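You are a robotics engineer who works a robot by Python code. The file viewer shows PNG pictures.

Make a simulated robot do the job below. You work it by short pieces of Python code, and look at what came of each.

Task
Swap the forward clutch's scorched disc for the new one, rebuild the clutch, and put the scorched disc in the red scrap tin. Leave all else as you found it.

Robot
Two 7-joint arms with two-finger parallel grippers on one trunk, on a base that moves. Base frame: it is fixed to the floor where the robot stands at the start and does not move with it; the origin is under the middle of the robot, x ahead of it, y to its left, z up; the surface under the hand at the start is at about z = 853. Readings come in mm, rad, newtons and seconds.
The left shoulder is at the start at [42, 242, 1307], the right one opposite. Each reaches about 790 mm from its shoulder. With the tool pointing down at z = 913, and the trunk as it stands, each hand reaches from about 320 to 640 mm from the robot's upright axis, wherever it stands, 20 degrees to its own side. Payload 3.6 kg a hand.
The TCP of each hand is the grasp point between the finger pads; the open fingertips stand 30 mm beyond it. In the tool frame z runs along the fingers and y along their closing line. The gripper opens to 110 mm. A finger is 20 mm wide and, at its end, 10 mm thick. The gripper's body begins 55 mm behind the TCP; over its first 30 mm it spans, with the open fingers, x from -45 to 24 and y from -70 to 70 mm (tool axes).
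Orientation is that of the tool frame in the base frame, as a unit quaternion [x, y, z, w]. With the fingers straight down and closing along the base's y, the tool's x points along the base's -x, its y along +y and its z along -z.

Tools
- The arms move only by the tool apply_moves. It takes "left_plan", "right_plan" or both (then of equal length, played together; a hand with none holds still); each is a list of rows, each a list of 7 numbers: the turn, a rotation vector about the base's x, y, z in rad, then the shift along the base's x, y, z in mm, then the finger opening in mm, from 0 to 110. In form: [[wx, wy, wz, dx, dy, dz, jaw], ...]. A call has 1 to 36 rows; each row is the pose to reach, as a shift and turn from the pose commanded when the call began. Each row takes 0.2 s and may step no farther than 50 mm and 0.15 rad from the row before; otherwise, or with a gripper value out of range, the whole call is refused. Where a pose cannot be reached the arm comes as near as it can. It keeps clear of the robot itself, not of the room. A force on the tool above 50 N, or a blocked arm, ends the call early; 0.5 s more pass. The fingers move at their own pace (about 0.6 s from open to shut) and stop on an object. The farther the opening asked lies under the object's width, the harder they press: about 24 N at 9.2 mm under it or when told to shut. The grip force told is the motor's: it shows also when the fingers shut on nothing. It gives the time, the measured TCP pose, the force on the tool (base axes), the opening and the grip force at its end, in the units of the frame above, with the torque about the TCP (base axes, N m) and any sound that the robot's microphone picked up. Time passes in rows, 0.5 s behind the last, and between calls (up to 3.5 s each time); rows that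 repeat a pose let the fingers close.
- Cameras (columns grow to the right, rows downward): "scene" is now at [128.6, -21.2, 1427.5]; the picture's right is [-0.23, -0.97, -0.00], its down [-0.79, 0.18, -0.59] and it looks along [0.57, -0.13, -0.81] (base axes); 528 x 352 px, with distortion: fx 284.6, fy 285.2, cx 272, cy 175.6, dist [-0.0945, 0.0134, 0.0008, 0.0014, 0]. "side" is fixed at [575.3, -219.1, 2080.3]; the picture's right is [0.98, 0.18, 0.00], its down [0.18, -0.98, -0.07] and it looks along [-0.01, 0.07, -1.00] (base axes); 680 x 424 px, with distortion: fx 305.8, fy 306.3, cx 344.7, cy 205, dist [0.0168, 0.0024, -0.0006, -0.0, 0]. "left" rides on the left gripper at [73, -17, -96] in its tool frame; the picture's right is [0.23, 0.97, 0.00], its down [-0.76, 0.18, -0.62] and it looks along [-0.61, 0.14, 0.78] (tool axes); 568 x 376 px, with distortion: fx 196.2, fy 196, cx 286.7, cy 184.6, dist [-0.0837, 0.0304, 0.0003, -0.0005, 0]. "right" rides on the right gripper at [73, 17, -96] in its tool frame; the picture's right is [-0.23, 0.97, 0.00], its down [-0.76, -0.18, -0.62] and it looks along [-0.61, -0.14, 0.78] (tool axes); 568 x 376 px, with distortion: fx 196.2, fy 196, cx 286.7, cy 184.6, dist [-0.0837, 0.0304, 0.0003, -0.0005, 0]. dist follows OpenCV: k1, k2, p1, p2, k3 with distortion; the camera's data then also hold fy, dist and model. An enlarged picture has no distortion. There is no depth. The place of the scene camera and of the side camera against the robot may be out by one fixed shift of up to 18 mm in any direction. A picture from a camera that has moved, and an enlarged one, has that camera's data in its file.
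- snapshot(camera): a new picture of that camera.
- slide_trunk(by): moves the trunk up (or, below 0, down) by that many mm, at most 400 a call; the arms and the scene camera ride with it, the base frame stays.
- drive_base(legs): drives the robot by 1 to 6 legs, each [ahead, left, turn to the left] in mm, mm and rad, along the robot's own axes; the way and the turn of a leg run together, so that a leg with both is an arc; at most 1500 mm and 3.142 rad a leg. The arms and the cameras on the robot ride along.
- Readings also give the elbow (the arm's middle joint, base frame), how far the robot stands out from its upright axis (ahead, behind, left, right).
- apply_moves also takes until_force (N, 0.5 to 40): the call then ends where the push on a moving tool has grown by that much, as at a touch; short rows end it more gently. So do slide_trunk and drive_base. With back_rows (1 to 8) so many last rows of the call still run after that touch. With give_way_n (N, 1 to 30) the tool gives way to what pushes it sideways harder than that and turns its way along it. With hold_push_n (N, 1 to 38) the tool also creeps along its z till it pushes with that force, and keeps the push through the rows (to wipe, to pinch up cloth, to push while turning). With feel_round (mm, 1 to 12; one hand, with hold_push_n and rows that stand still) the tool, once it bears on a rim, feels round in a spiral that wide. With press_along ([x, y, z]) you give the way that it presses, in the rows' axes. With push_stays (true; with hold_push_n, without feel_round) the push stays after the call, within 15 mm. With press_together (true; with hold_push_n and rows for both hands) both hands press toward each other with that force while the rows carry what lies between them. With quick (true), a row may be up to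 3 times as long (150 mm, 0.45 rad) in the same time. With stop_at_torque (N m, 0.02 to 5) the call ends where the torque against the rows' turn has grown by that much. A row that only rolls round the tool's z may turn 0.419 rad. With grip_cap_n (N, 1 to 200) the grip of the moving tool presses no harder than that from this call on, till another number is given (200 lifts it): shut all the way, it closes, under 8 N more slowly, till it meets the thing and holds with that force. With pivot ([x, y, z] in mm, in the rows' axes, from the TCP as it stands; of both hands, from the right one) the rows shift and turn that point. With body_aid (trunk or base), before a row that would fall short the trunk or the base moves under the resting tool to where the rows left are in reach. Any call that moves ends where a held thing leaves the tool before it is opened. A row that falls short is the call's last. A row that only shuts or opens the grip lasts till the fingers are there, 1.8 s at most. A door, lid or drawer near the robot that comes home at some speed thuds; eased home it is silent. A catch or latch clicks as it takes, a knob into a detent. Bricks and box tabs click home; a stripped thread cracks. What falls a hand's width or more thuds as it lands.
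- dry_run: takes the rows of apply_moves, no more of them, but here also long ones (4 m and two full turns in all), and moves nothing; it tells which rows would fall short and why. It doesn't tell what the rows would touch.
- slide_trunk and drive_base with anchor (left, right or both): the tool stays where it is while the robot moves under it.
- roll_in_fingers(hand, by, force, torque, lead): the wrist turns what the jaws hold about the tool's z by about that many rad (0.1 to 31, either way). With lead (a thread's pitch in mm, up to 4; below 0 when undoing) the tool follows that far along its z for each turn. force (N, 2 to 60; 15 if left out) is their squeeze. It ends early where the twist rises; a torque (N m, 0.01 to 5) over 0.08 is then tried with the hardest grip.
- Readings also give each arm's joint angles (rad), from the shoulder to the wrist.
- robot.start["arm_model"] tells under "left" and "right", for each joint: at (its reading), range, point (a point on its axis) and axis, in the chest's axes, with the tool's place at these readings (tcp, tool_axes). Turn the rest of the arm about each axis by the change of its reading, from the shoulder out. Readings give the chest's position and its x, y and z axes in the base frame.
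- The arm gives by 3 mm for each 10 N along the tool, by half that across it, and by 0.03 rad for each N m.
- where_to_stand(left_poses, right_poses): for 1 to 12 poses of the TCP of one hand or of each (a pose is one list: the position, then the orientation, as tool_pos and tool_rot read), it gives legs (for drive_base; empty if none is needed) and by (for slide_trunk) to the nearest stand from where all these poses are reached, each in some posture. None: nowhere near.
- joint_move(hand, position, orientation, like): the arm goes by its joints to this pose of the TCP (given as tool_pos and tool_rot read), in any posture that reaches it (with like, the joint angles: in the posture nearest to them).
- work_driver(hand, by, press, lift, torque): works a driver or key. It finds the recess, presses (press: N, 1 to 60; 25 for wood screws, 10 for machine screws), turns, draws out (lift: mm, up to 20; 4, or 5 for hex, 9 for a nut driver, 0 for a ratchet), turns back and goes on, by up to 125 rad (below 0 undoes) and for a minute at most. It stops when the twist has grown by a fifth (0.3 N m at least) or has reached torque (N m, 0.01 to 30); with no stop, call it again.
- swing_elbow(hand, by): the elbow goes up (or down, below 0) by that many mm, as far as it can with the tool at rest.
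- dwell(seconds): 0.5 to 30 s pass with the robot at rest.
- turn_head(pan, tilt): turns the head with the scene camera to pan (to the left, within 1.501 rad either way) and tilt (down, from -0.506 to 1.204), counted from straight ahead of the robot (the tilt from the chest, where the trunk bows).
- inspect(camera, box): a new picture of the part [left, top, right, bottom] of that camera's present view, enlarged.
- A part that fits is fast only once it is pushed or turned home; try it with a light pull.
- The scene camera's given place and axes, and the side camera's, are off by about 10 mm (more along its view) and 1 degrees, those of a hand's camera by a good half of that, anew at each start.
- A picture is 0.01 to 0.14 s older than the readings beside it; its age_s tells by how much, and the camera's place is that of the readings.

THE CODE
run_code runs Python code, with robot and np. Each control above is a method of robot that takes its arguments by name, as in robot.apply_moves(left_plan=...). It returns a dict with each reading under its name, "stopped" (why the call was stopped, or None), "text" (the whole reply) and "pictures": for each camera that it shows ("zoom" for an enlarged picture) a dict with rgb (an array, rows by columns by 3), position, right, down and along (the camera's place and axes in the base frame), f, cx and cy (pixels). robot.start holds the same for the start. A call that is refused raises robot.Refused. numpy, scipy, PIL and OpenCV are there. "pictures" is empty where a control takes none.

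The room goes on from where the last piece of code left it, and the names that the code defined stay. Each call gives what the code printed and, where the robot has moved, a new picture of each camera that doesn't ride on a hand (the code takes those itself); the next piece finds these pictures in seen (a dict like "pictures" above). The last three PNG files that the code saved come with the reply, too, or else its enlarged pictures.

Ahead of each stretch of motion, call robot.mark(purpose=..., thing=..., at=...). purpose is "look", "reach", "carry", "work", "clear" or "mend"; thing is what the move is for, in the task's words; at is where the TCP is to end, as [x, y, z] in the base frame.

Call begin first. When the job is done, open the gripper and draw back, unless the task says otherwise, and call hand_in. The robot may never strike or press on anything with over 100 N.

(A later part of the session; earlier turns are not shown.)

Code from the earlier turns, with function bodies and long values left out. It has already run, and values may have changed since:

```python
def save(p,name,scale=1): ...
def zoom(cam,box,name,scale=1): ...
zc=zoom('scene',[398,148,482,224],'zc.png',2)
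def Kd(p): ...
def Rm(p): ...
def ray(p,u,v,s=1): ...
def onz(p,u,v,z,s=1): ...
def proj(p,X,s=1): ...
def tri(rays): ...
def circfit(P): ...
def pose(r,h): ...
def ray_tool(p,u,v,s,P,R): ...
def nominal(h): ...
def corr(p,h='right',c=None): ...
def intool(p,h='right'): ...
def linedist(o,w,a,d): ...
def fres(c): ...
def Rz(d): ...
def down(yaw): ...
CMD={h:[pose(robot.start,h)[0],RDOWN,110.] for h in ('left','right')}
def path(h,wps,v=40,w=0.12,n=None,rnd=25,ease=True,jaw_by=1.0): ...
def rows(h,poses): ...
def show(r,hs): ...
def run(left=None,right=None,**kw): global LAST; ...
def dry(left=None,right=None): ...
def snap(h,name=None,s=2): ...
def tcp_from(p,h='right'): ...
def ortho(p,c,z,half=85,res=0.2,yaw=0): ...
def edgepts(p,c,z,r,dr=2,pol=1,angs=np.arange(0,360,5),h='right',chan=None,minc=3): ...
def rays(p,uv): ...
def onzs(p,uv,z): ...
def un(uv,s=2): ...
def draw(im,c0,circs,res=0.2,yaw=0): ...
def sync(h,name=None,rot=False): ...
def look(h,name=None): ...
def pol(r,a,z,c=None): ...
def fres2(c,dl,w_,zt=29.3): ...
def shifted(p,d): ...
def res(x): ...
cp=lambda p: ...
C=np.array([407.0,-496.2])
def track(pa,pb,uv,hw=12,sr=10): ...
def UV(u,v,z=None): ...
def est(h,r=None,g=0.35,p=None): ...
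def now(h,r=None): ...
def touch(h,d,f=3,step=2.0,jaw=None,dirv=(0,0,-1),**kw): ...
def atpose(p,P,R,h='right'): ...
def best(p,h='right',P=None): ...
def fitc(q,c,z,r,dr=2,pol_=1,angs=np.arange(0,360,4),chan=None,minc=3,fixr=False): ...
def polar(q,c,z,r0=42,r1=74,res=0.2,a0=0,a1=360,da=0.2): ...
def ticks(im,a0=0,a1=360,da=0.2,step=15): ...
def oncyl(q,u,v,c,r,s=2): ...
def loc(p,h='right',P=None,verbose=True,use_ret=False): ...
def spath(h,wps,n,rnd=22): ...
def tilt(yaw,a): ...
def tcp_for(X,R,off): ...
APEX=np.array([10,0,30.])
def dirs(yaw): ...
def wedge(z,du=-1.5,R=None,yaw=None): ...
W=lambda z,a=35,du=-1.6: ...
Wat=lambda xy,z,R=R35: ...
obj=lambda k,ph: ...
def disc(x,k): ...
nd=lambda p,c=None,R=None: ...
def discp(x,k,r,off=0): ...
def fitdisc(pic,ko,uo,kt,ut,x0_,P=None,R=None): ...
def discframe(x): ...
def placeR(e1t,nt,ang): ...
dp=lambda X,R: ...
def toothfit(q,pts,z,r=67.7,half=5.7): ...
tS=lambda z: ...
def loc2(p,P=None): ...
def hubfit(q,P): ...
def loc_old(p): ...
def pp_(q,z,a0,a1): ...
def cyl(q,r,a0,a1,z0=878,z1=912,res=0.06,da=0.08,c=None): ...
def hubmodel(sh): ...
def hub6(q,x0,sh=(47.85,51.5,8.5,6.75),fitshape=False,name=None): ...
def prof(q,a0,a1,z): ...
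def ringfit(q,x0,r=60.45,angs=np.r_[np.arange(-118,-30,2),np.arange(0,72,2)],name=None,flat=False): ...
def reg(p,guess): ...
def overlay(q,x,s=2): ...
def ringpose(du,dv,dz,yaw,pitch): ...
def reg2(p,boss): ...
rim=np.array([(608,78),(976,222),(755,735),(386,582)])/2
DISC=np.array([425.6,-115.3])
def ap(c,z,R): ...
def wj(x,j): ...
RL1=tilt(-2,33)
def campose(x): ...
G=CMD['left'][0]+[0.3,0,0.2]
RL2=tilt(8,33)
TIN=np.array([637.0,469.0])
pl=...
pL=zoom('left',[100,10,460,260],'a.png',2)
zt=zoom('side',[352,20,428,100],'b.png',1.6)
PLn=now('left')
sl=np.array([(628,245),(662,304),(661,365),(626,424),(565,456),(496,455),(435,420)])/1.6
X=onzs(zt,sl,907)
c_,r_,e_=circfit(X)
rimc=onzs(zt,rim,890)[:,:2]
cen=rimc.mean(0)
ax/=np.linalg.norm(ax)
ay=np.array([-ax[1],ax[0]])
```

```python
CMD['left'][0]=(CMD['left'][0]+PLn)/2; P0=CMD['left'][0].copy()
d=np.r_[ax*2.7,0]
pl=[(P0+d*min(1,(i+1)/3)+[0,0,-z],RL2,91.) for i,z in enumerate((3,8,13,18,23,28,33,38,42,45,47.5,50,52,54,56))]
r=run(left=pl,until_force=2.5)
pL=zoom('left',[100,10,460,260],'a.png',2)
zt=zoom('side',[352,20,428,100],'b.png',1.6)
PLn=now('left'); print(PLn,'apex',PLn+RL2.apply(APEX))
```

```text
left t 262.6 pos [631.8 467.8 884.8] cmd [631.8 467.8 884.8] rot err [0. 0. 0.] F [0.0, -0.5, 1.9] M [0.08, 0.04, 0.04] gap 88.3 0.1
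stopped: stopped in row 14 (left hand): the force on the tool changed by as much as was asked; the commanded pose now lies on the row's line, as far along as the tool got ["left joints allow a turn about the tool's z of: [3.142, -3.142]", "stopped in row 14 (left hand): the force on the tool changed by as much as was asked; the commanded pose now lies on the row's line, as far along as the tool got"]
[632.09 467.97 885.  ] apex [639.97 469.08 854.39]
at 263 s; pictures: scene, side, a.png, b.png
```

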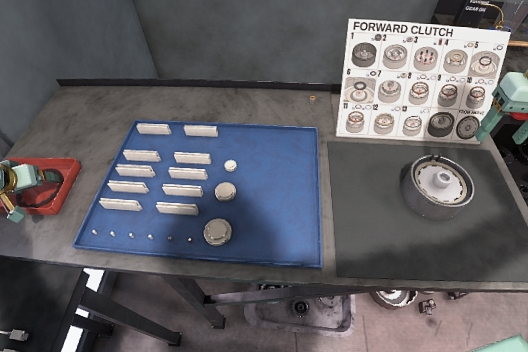

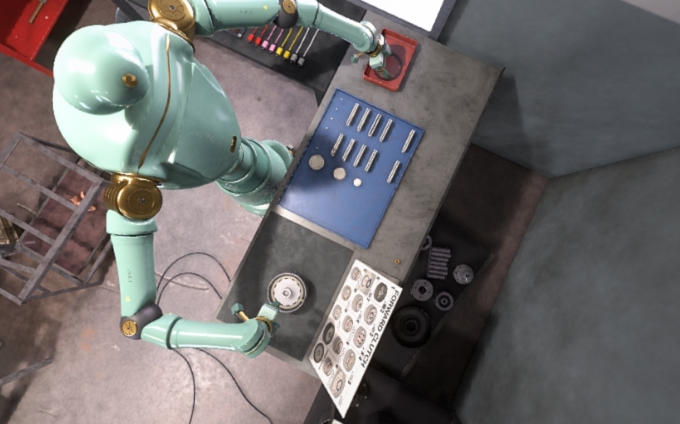

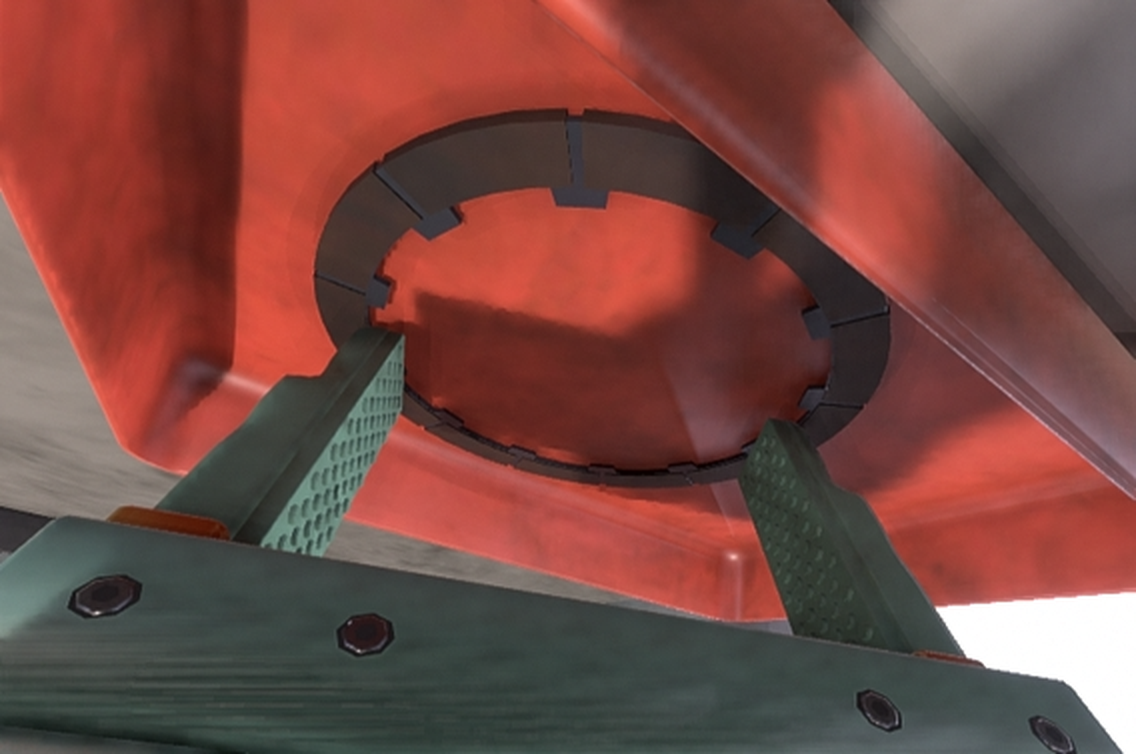

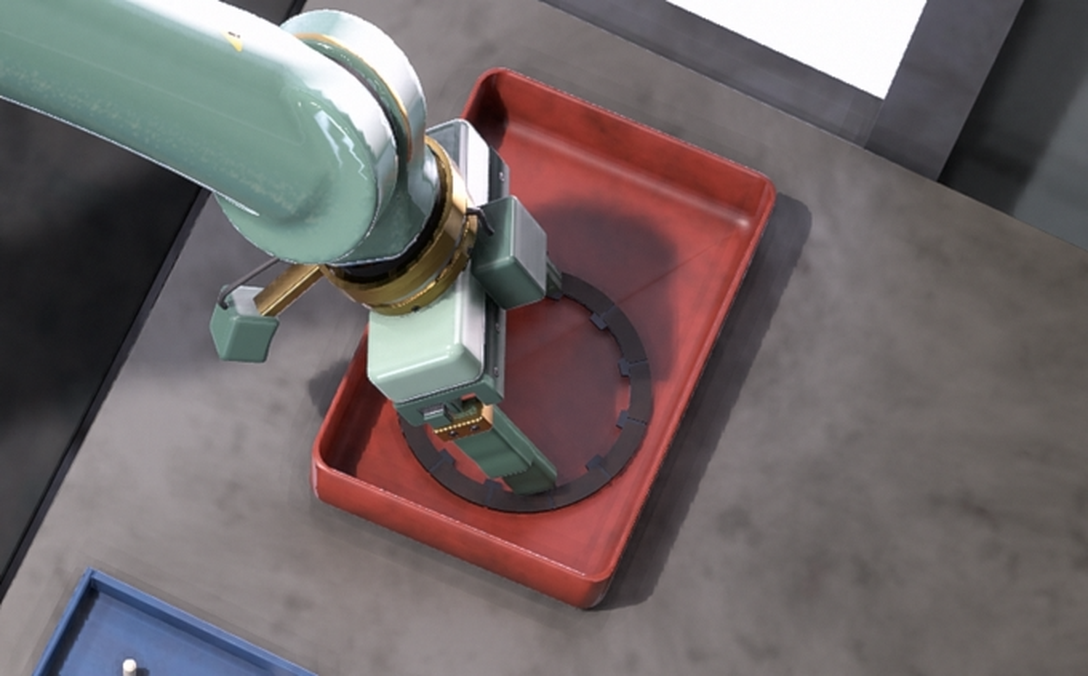

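```python
CMD['left']=[PLn.copy(),RL2,91.]
LREST=np.array([440,400,1070.])
robot.mark(purpose='clear',thing='scorched disc',at=LREST.tolist())
P0=PLn.copy()
pl=[(P0+[0,0,0.7],RL2,81.),(P0+[0,0,2],RL2,76.)]
keep=list(CMD['left']); CMD['left']=[P0+[0,0,2],RL2,76.]
pl+=spath('left',[(P0+[-8,-1,65],RL2,76),(LREST,tilt(0,8),80)],12,rnd=22)
CMD['left']=keep
for x in pl[:7]: print(np.round(x[0]+x[1].apply(APEX),0))
dry(left=pl)
r=run(left=pl); print(r.get('heard'))
zt=zoom('side',[352,20,428,100],'a.png',1.4)
zs=zoom('scene',[395,135,485,225],'b.png',1.8)
z2=zoom('side',[264,270,310,314],'c.png',1.4)
```

```text
[640. 469. 855.]
[640. 469. 856.]
[639. 469. 866.]
[637. 469. 883.]
[633. 468. 906.]
[618. 463. 927.]
[591. 454. 944.]
every row is in reach
left t 266.1 pos [ 441.1  399.  1070.2] cmd [ 440.  400. 1070.] rot err [-0.12 -0.15  0.11] F [-0.3, 0.9, 0.3] M [0.0, 0.0, -0.02] gap 79.0 0.0
stopped: None ["left joints allow a turn about the tool's z of: [4.014, -2.094]"]
None
at 266 s; pictures: scene, side, a.png, b.png, c.png
```

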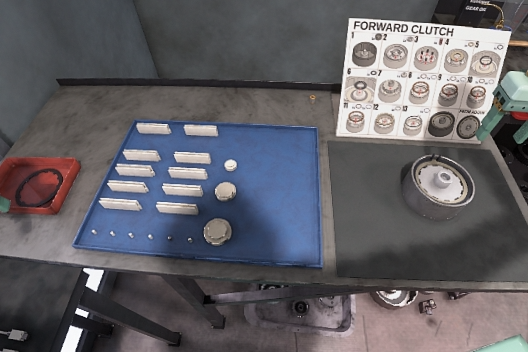

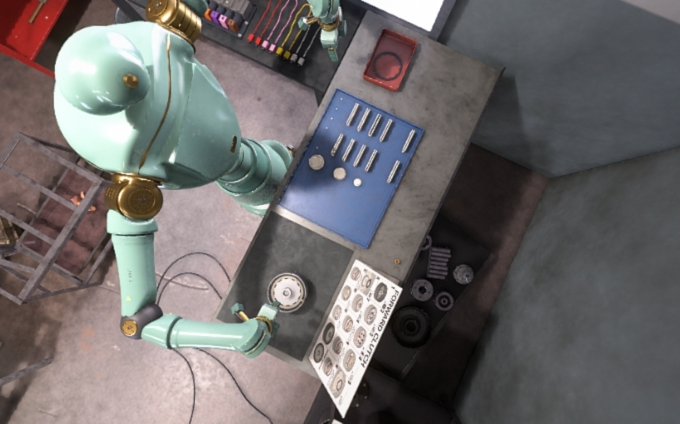

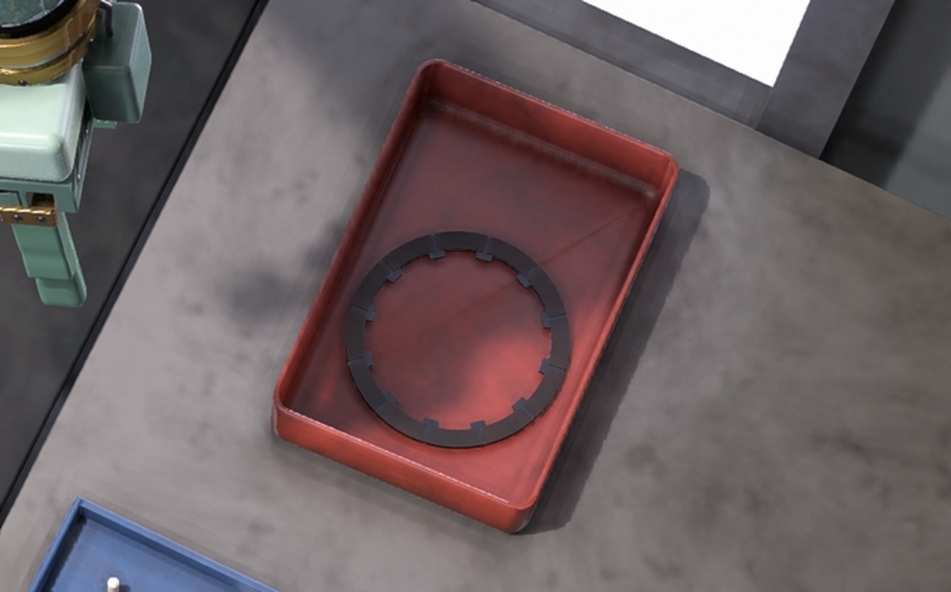

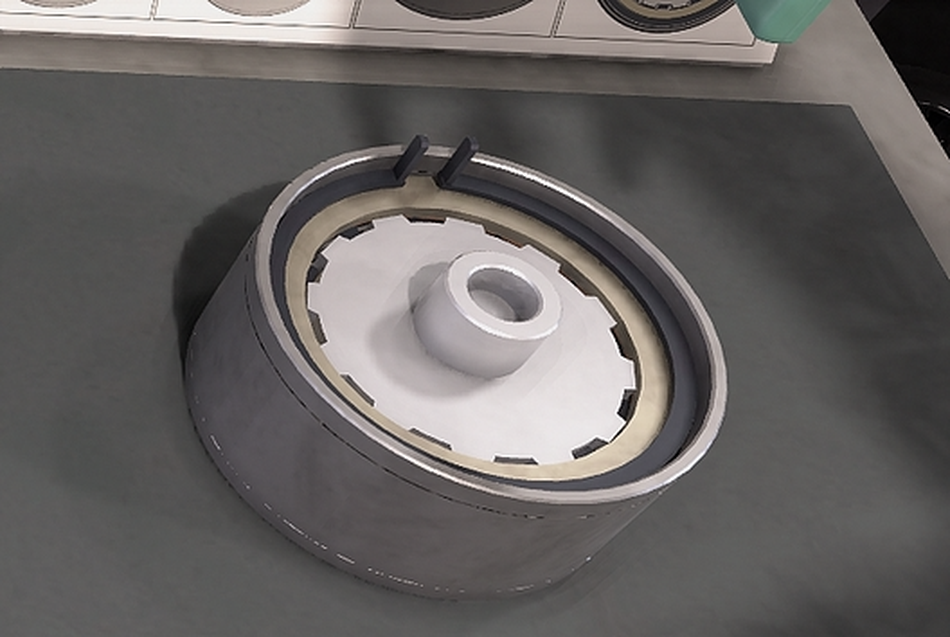

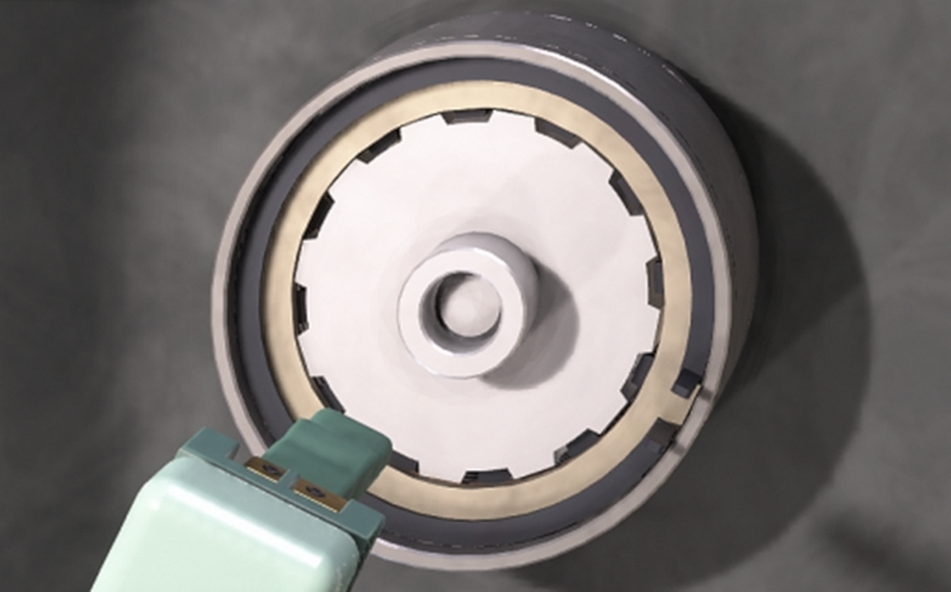

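```python
s0=robot.start['pictures']
save(np.vstack([s0['scene']['rgb'],seen['scene']['rgb']]),'a.png',1.6)
save(np.vstack([s0['side']['rgb'],seen['side']['rgb']]),'b.png',1.4)
def centre_uv(p): return proj(p,np.array([[C[0],C[1],918.3]]))[0]
for k in ('zc','zs','f1','f2','f3','f4','t1','t2','t3'):
    pp=globals()[k]; print(k,np.round(pp['position']),round(pp['f']),pp['rgb'].shape,np.round(centre_uv(pp)))
save(zc,'c.png',1.6)
```

```text
zc [ 129.  -21. 1428.] 1260 (354, 528, 3) [284. 112.]
zs [ 129.  -21. 1428.] 1062 (354, 528, 3) [281. 145.]
f1 [ 256. -448. 1173.] 579 (377, 568, 3) [-167.  168.]
f2 [ 129.  -21. 1428.] 1094 (354, 528, 3) [ 76. 259.]
f3 [ 129.  -21. 1428.] 3437 (354, 528, 3) [465. 299.]
f4 [ 256. -448. 1173.] 587 (377, 568, 3) [531.  40.]
t1 [ 575. -219. 2080.] 2173 (423, 680, 3) [ -71. 1434.]
t2 [ 575. -219. 2080.] 1625 (423, 680, 3) [-179.  967.]
t3 [ 575. -219. 2080.] 1856 (423, 680, 3) [  50. 1032.]
at 266 s; pictures: a.png, b.png, c.png
```

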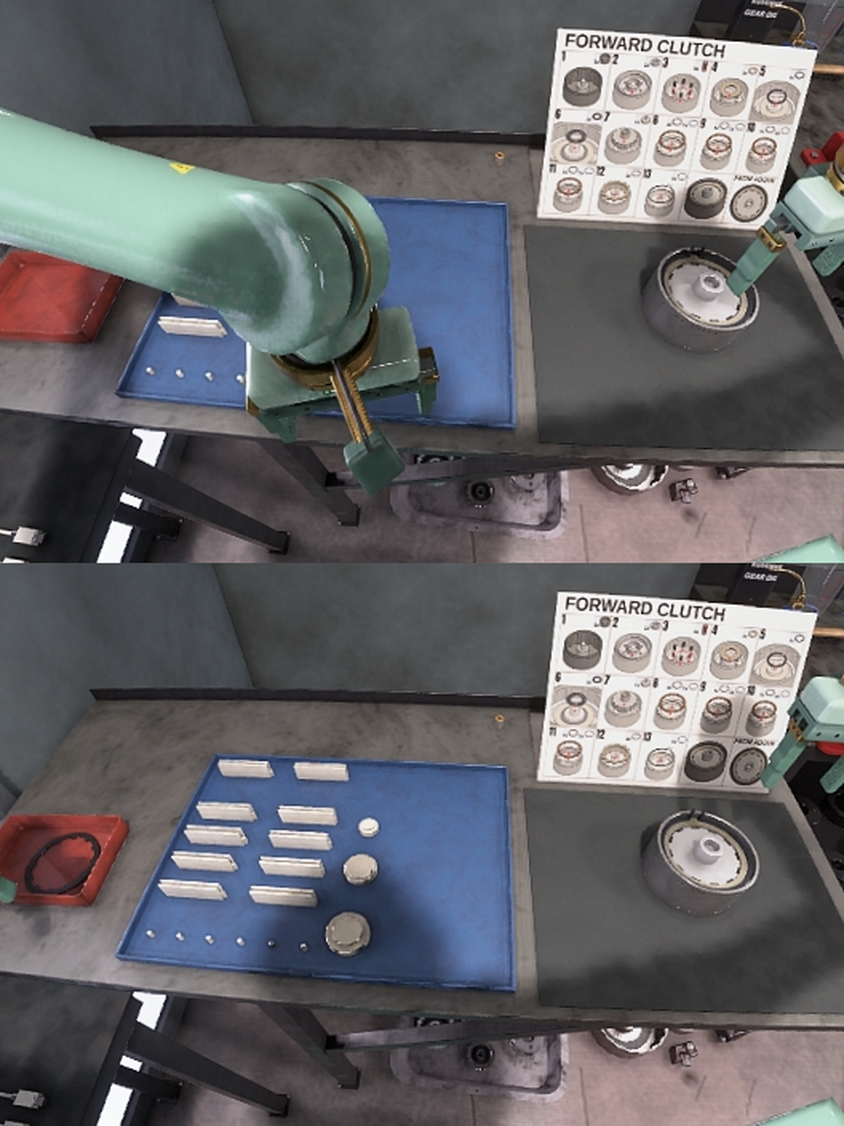

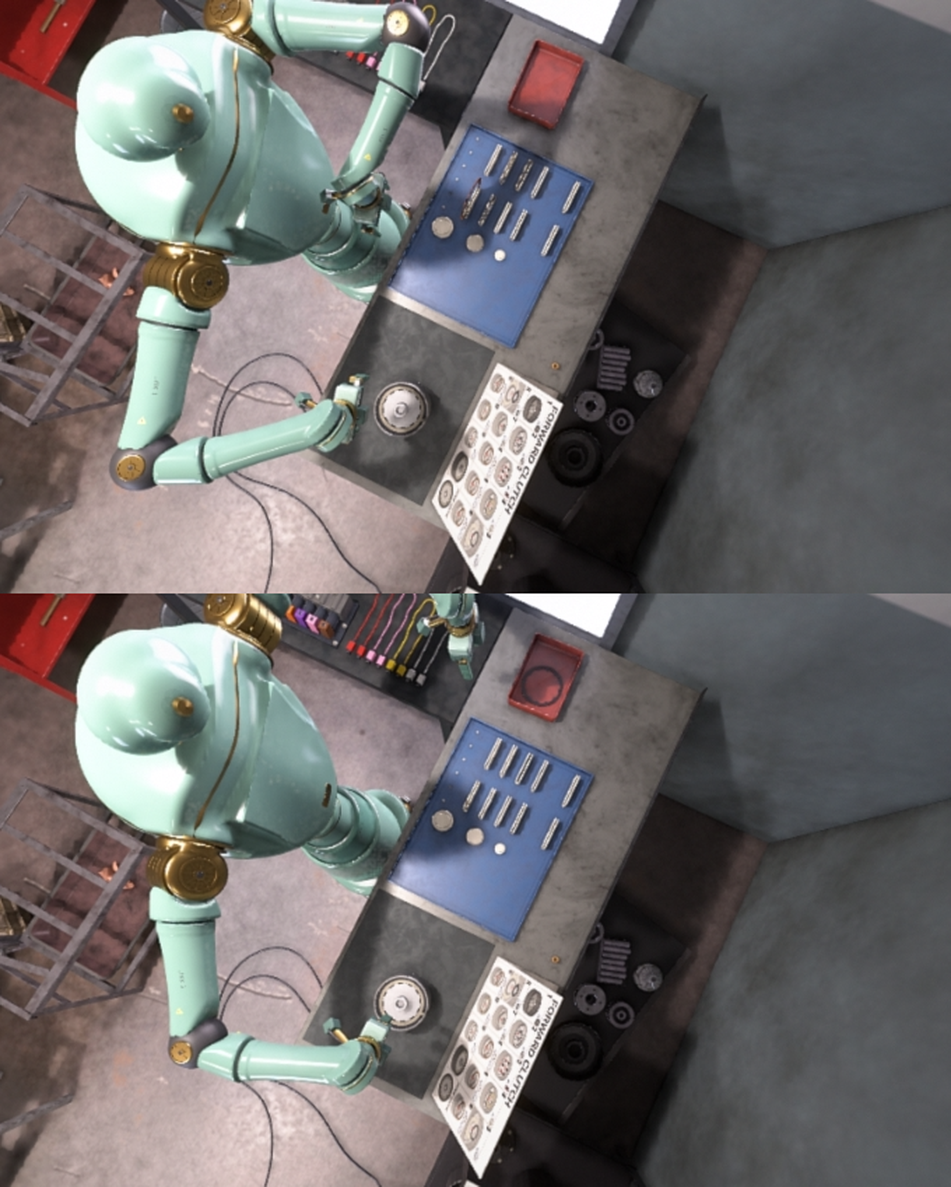

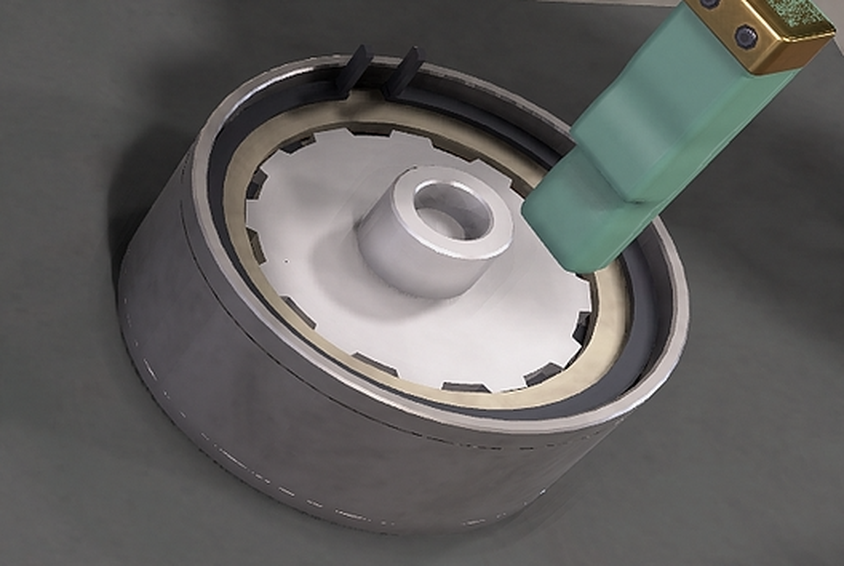

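Request:
hand_in()

```text
Handed in.
```

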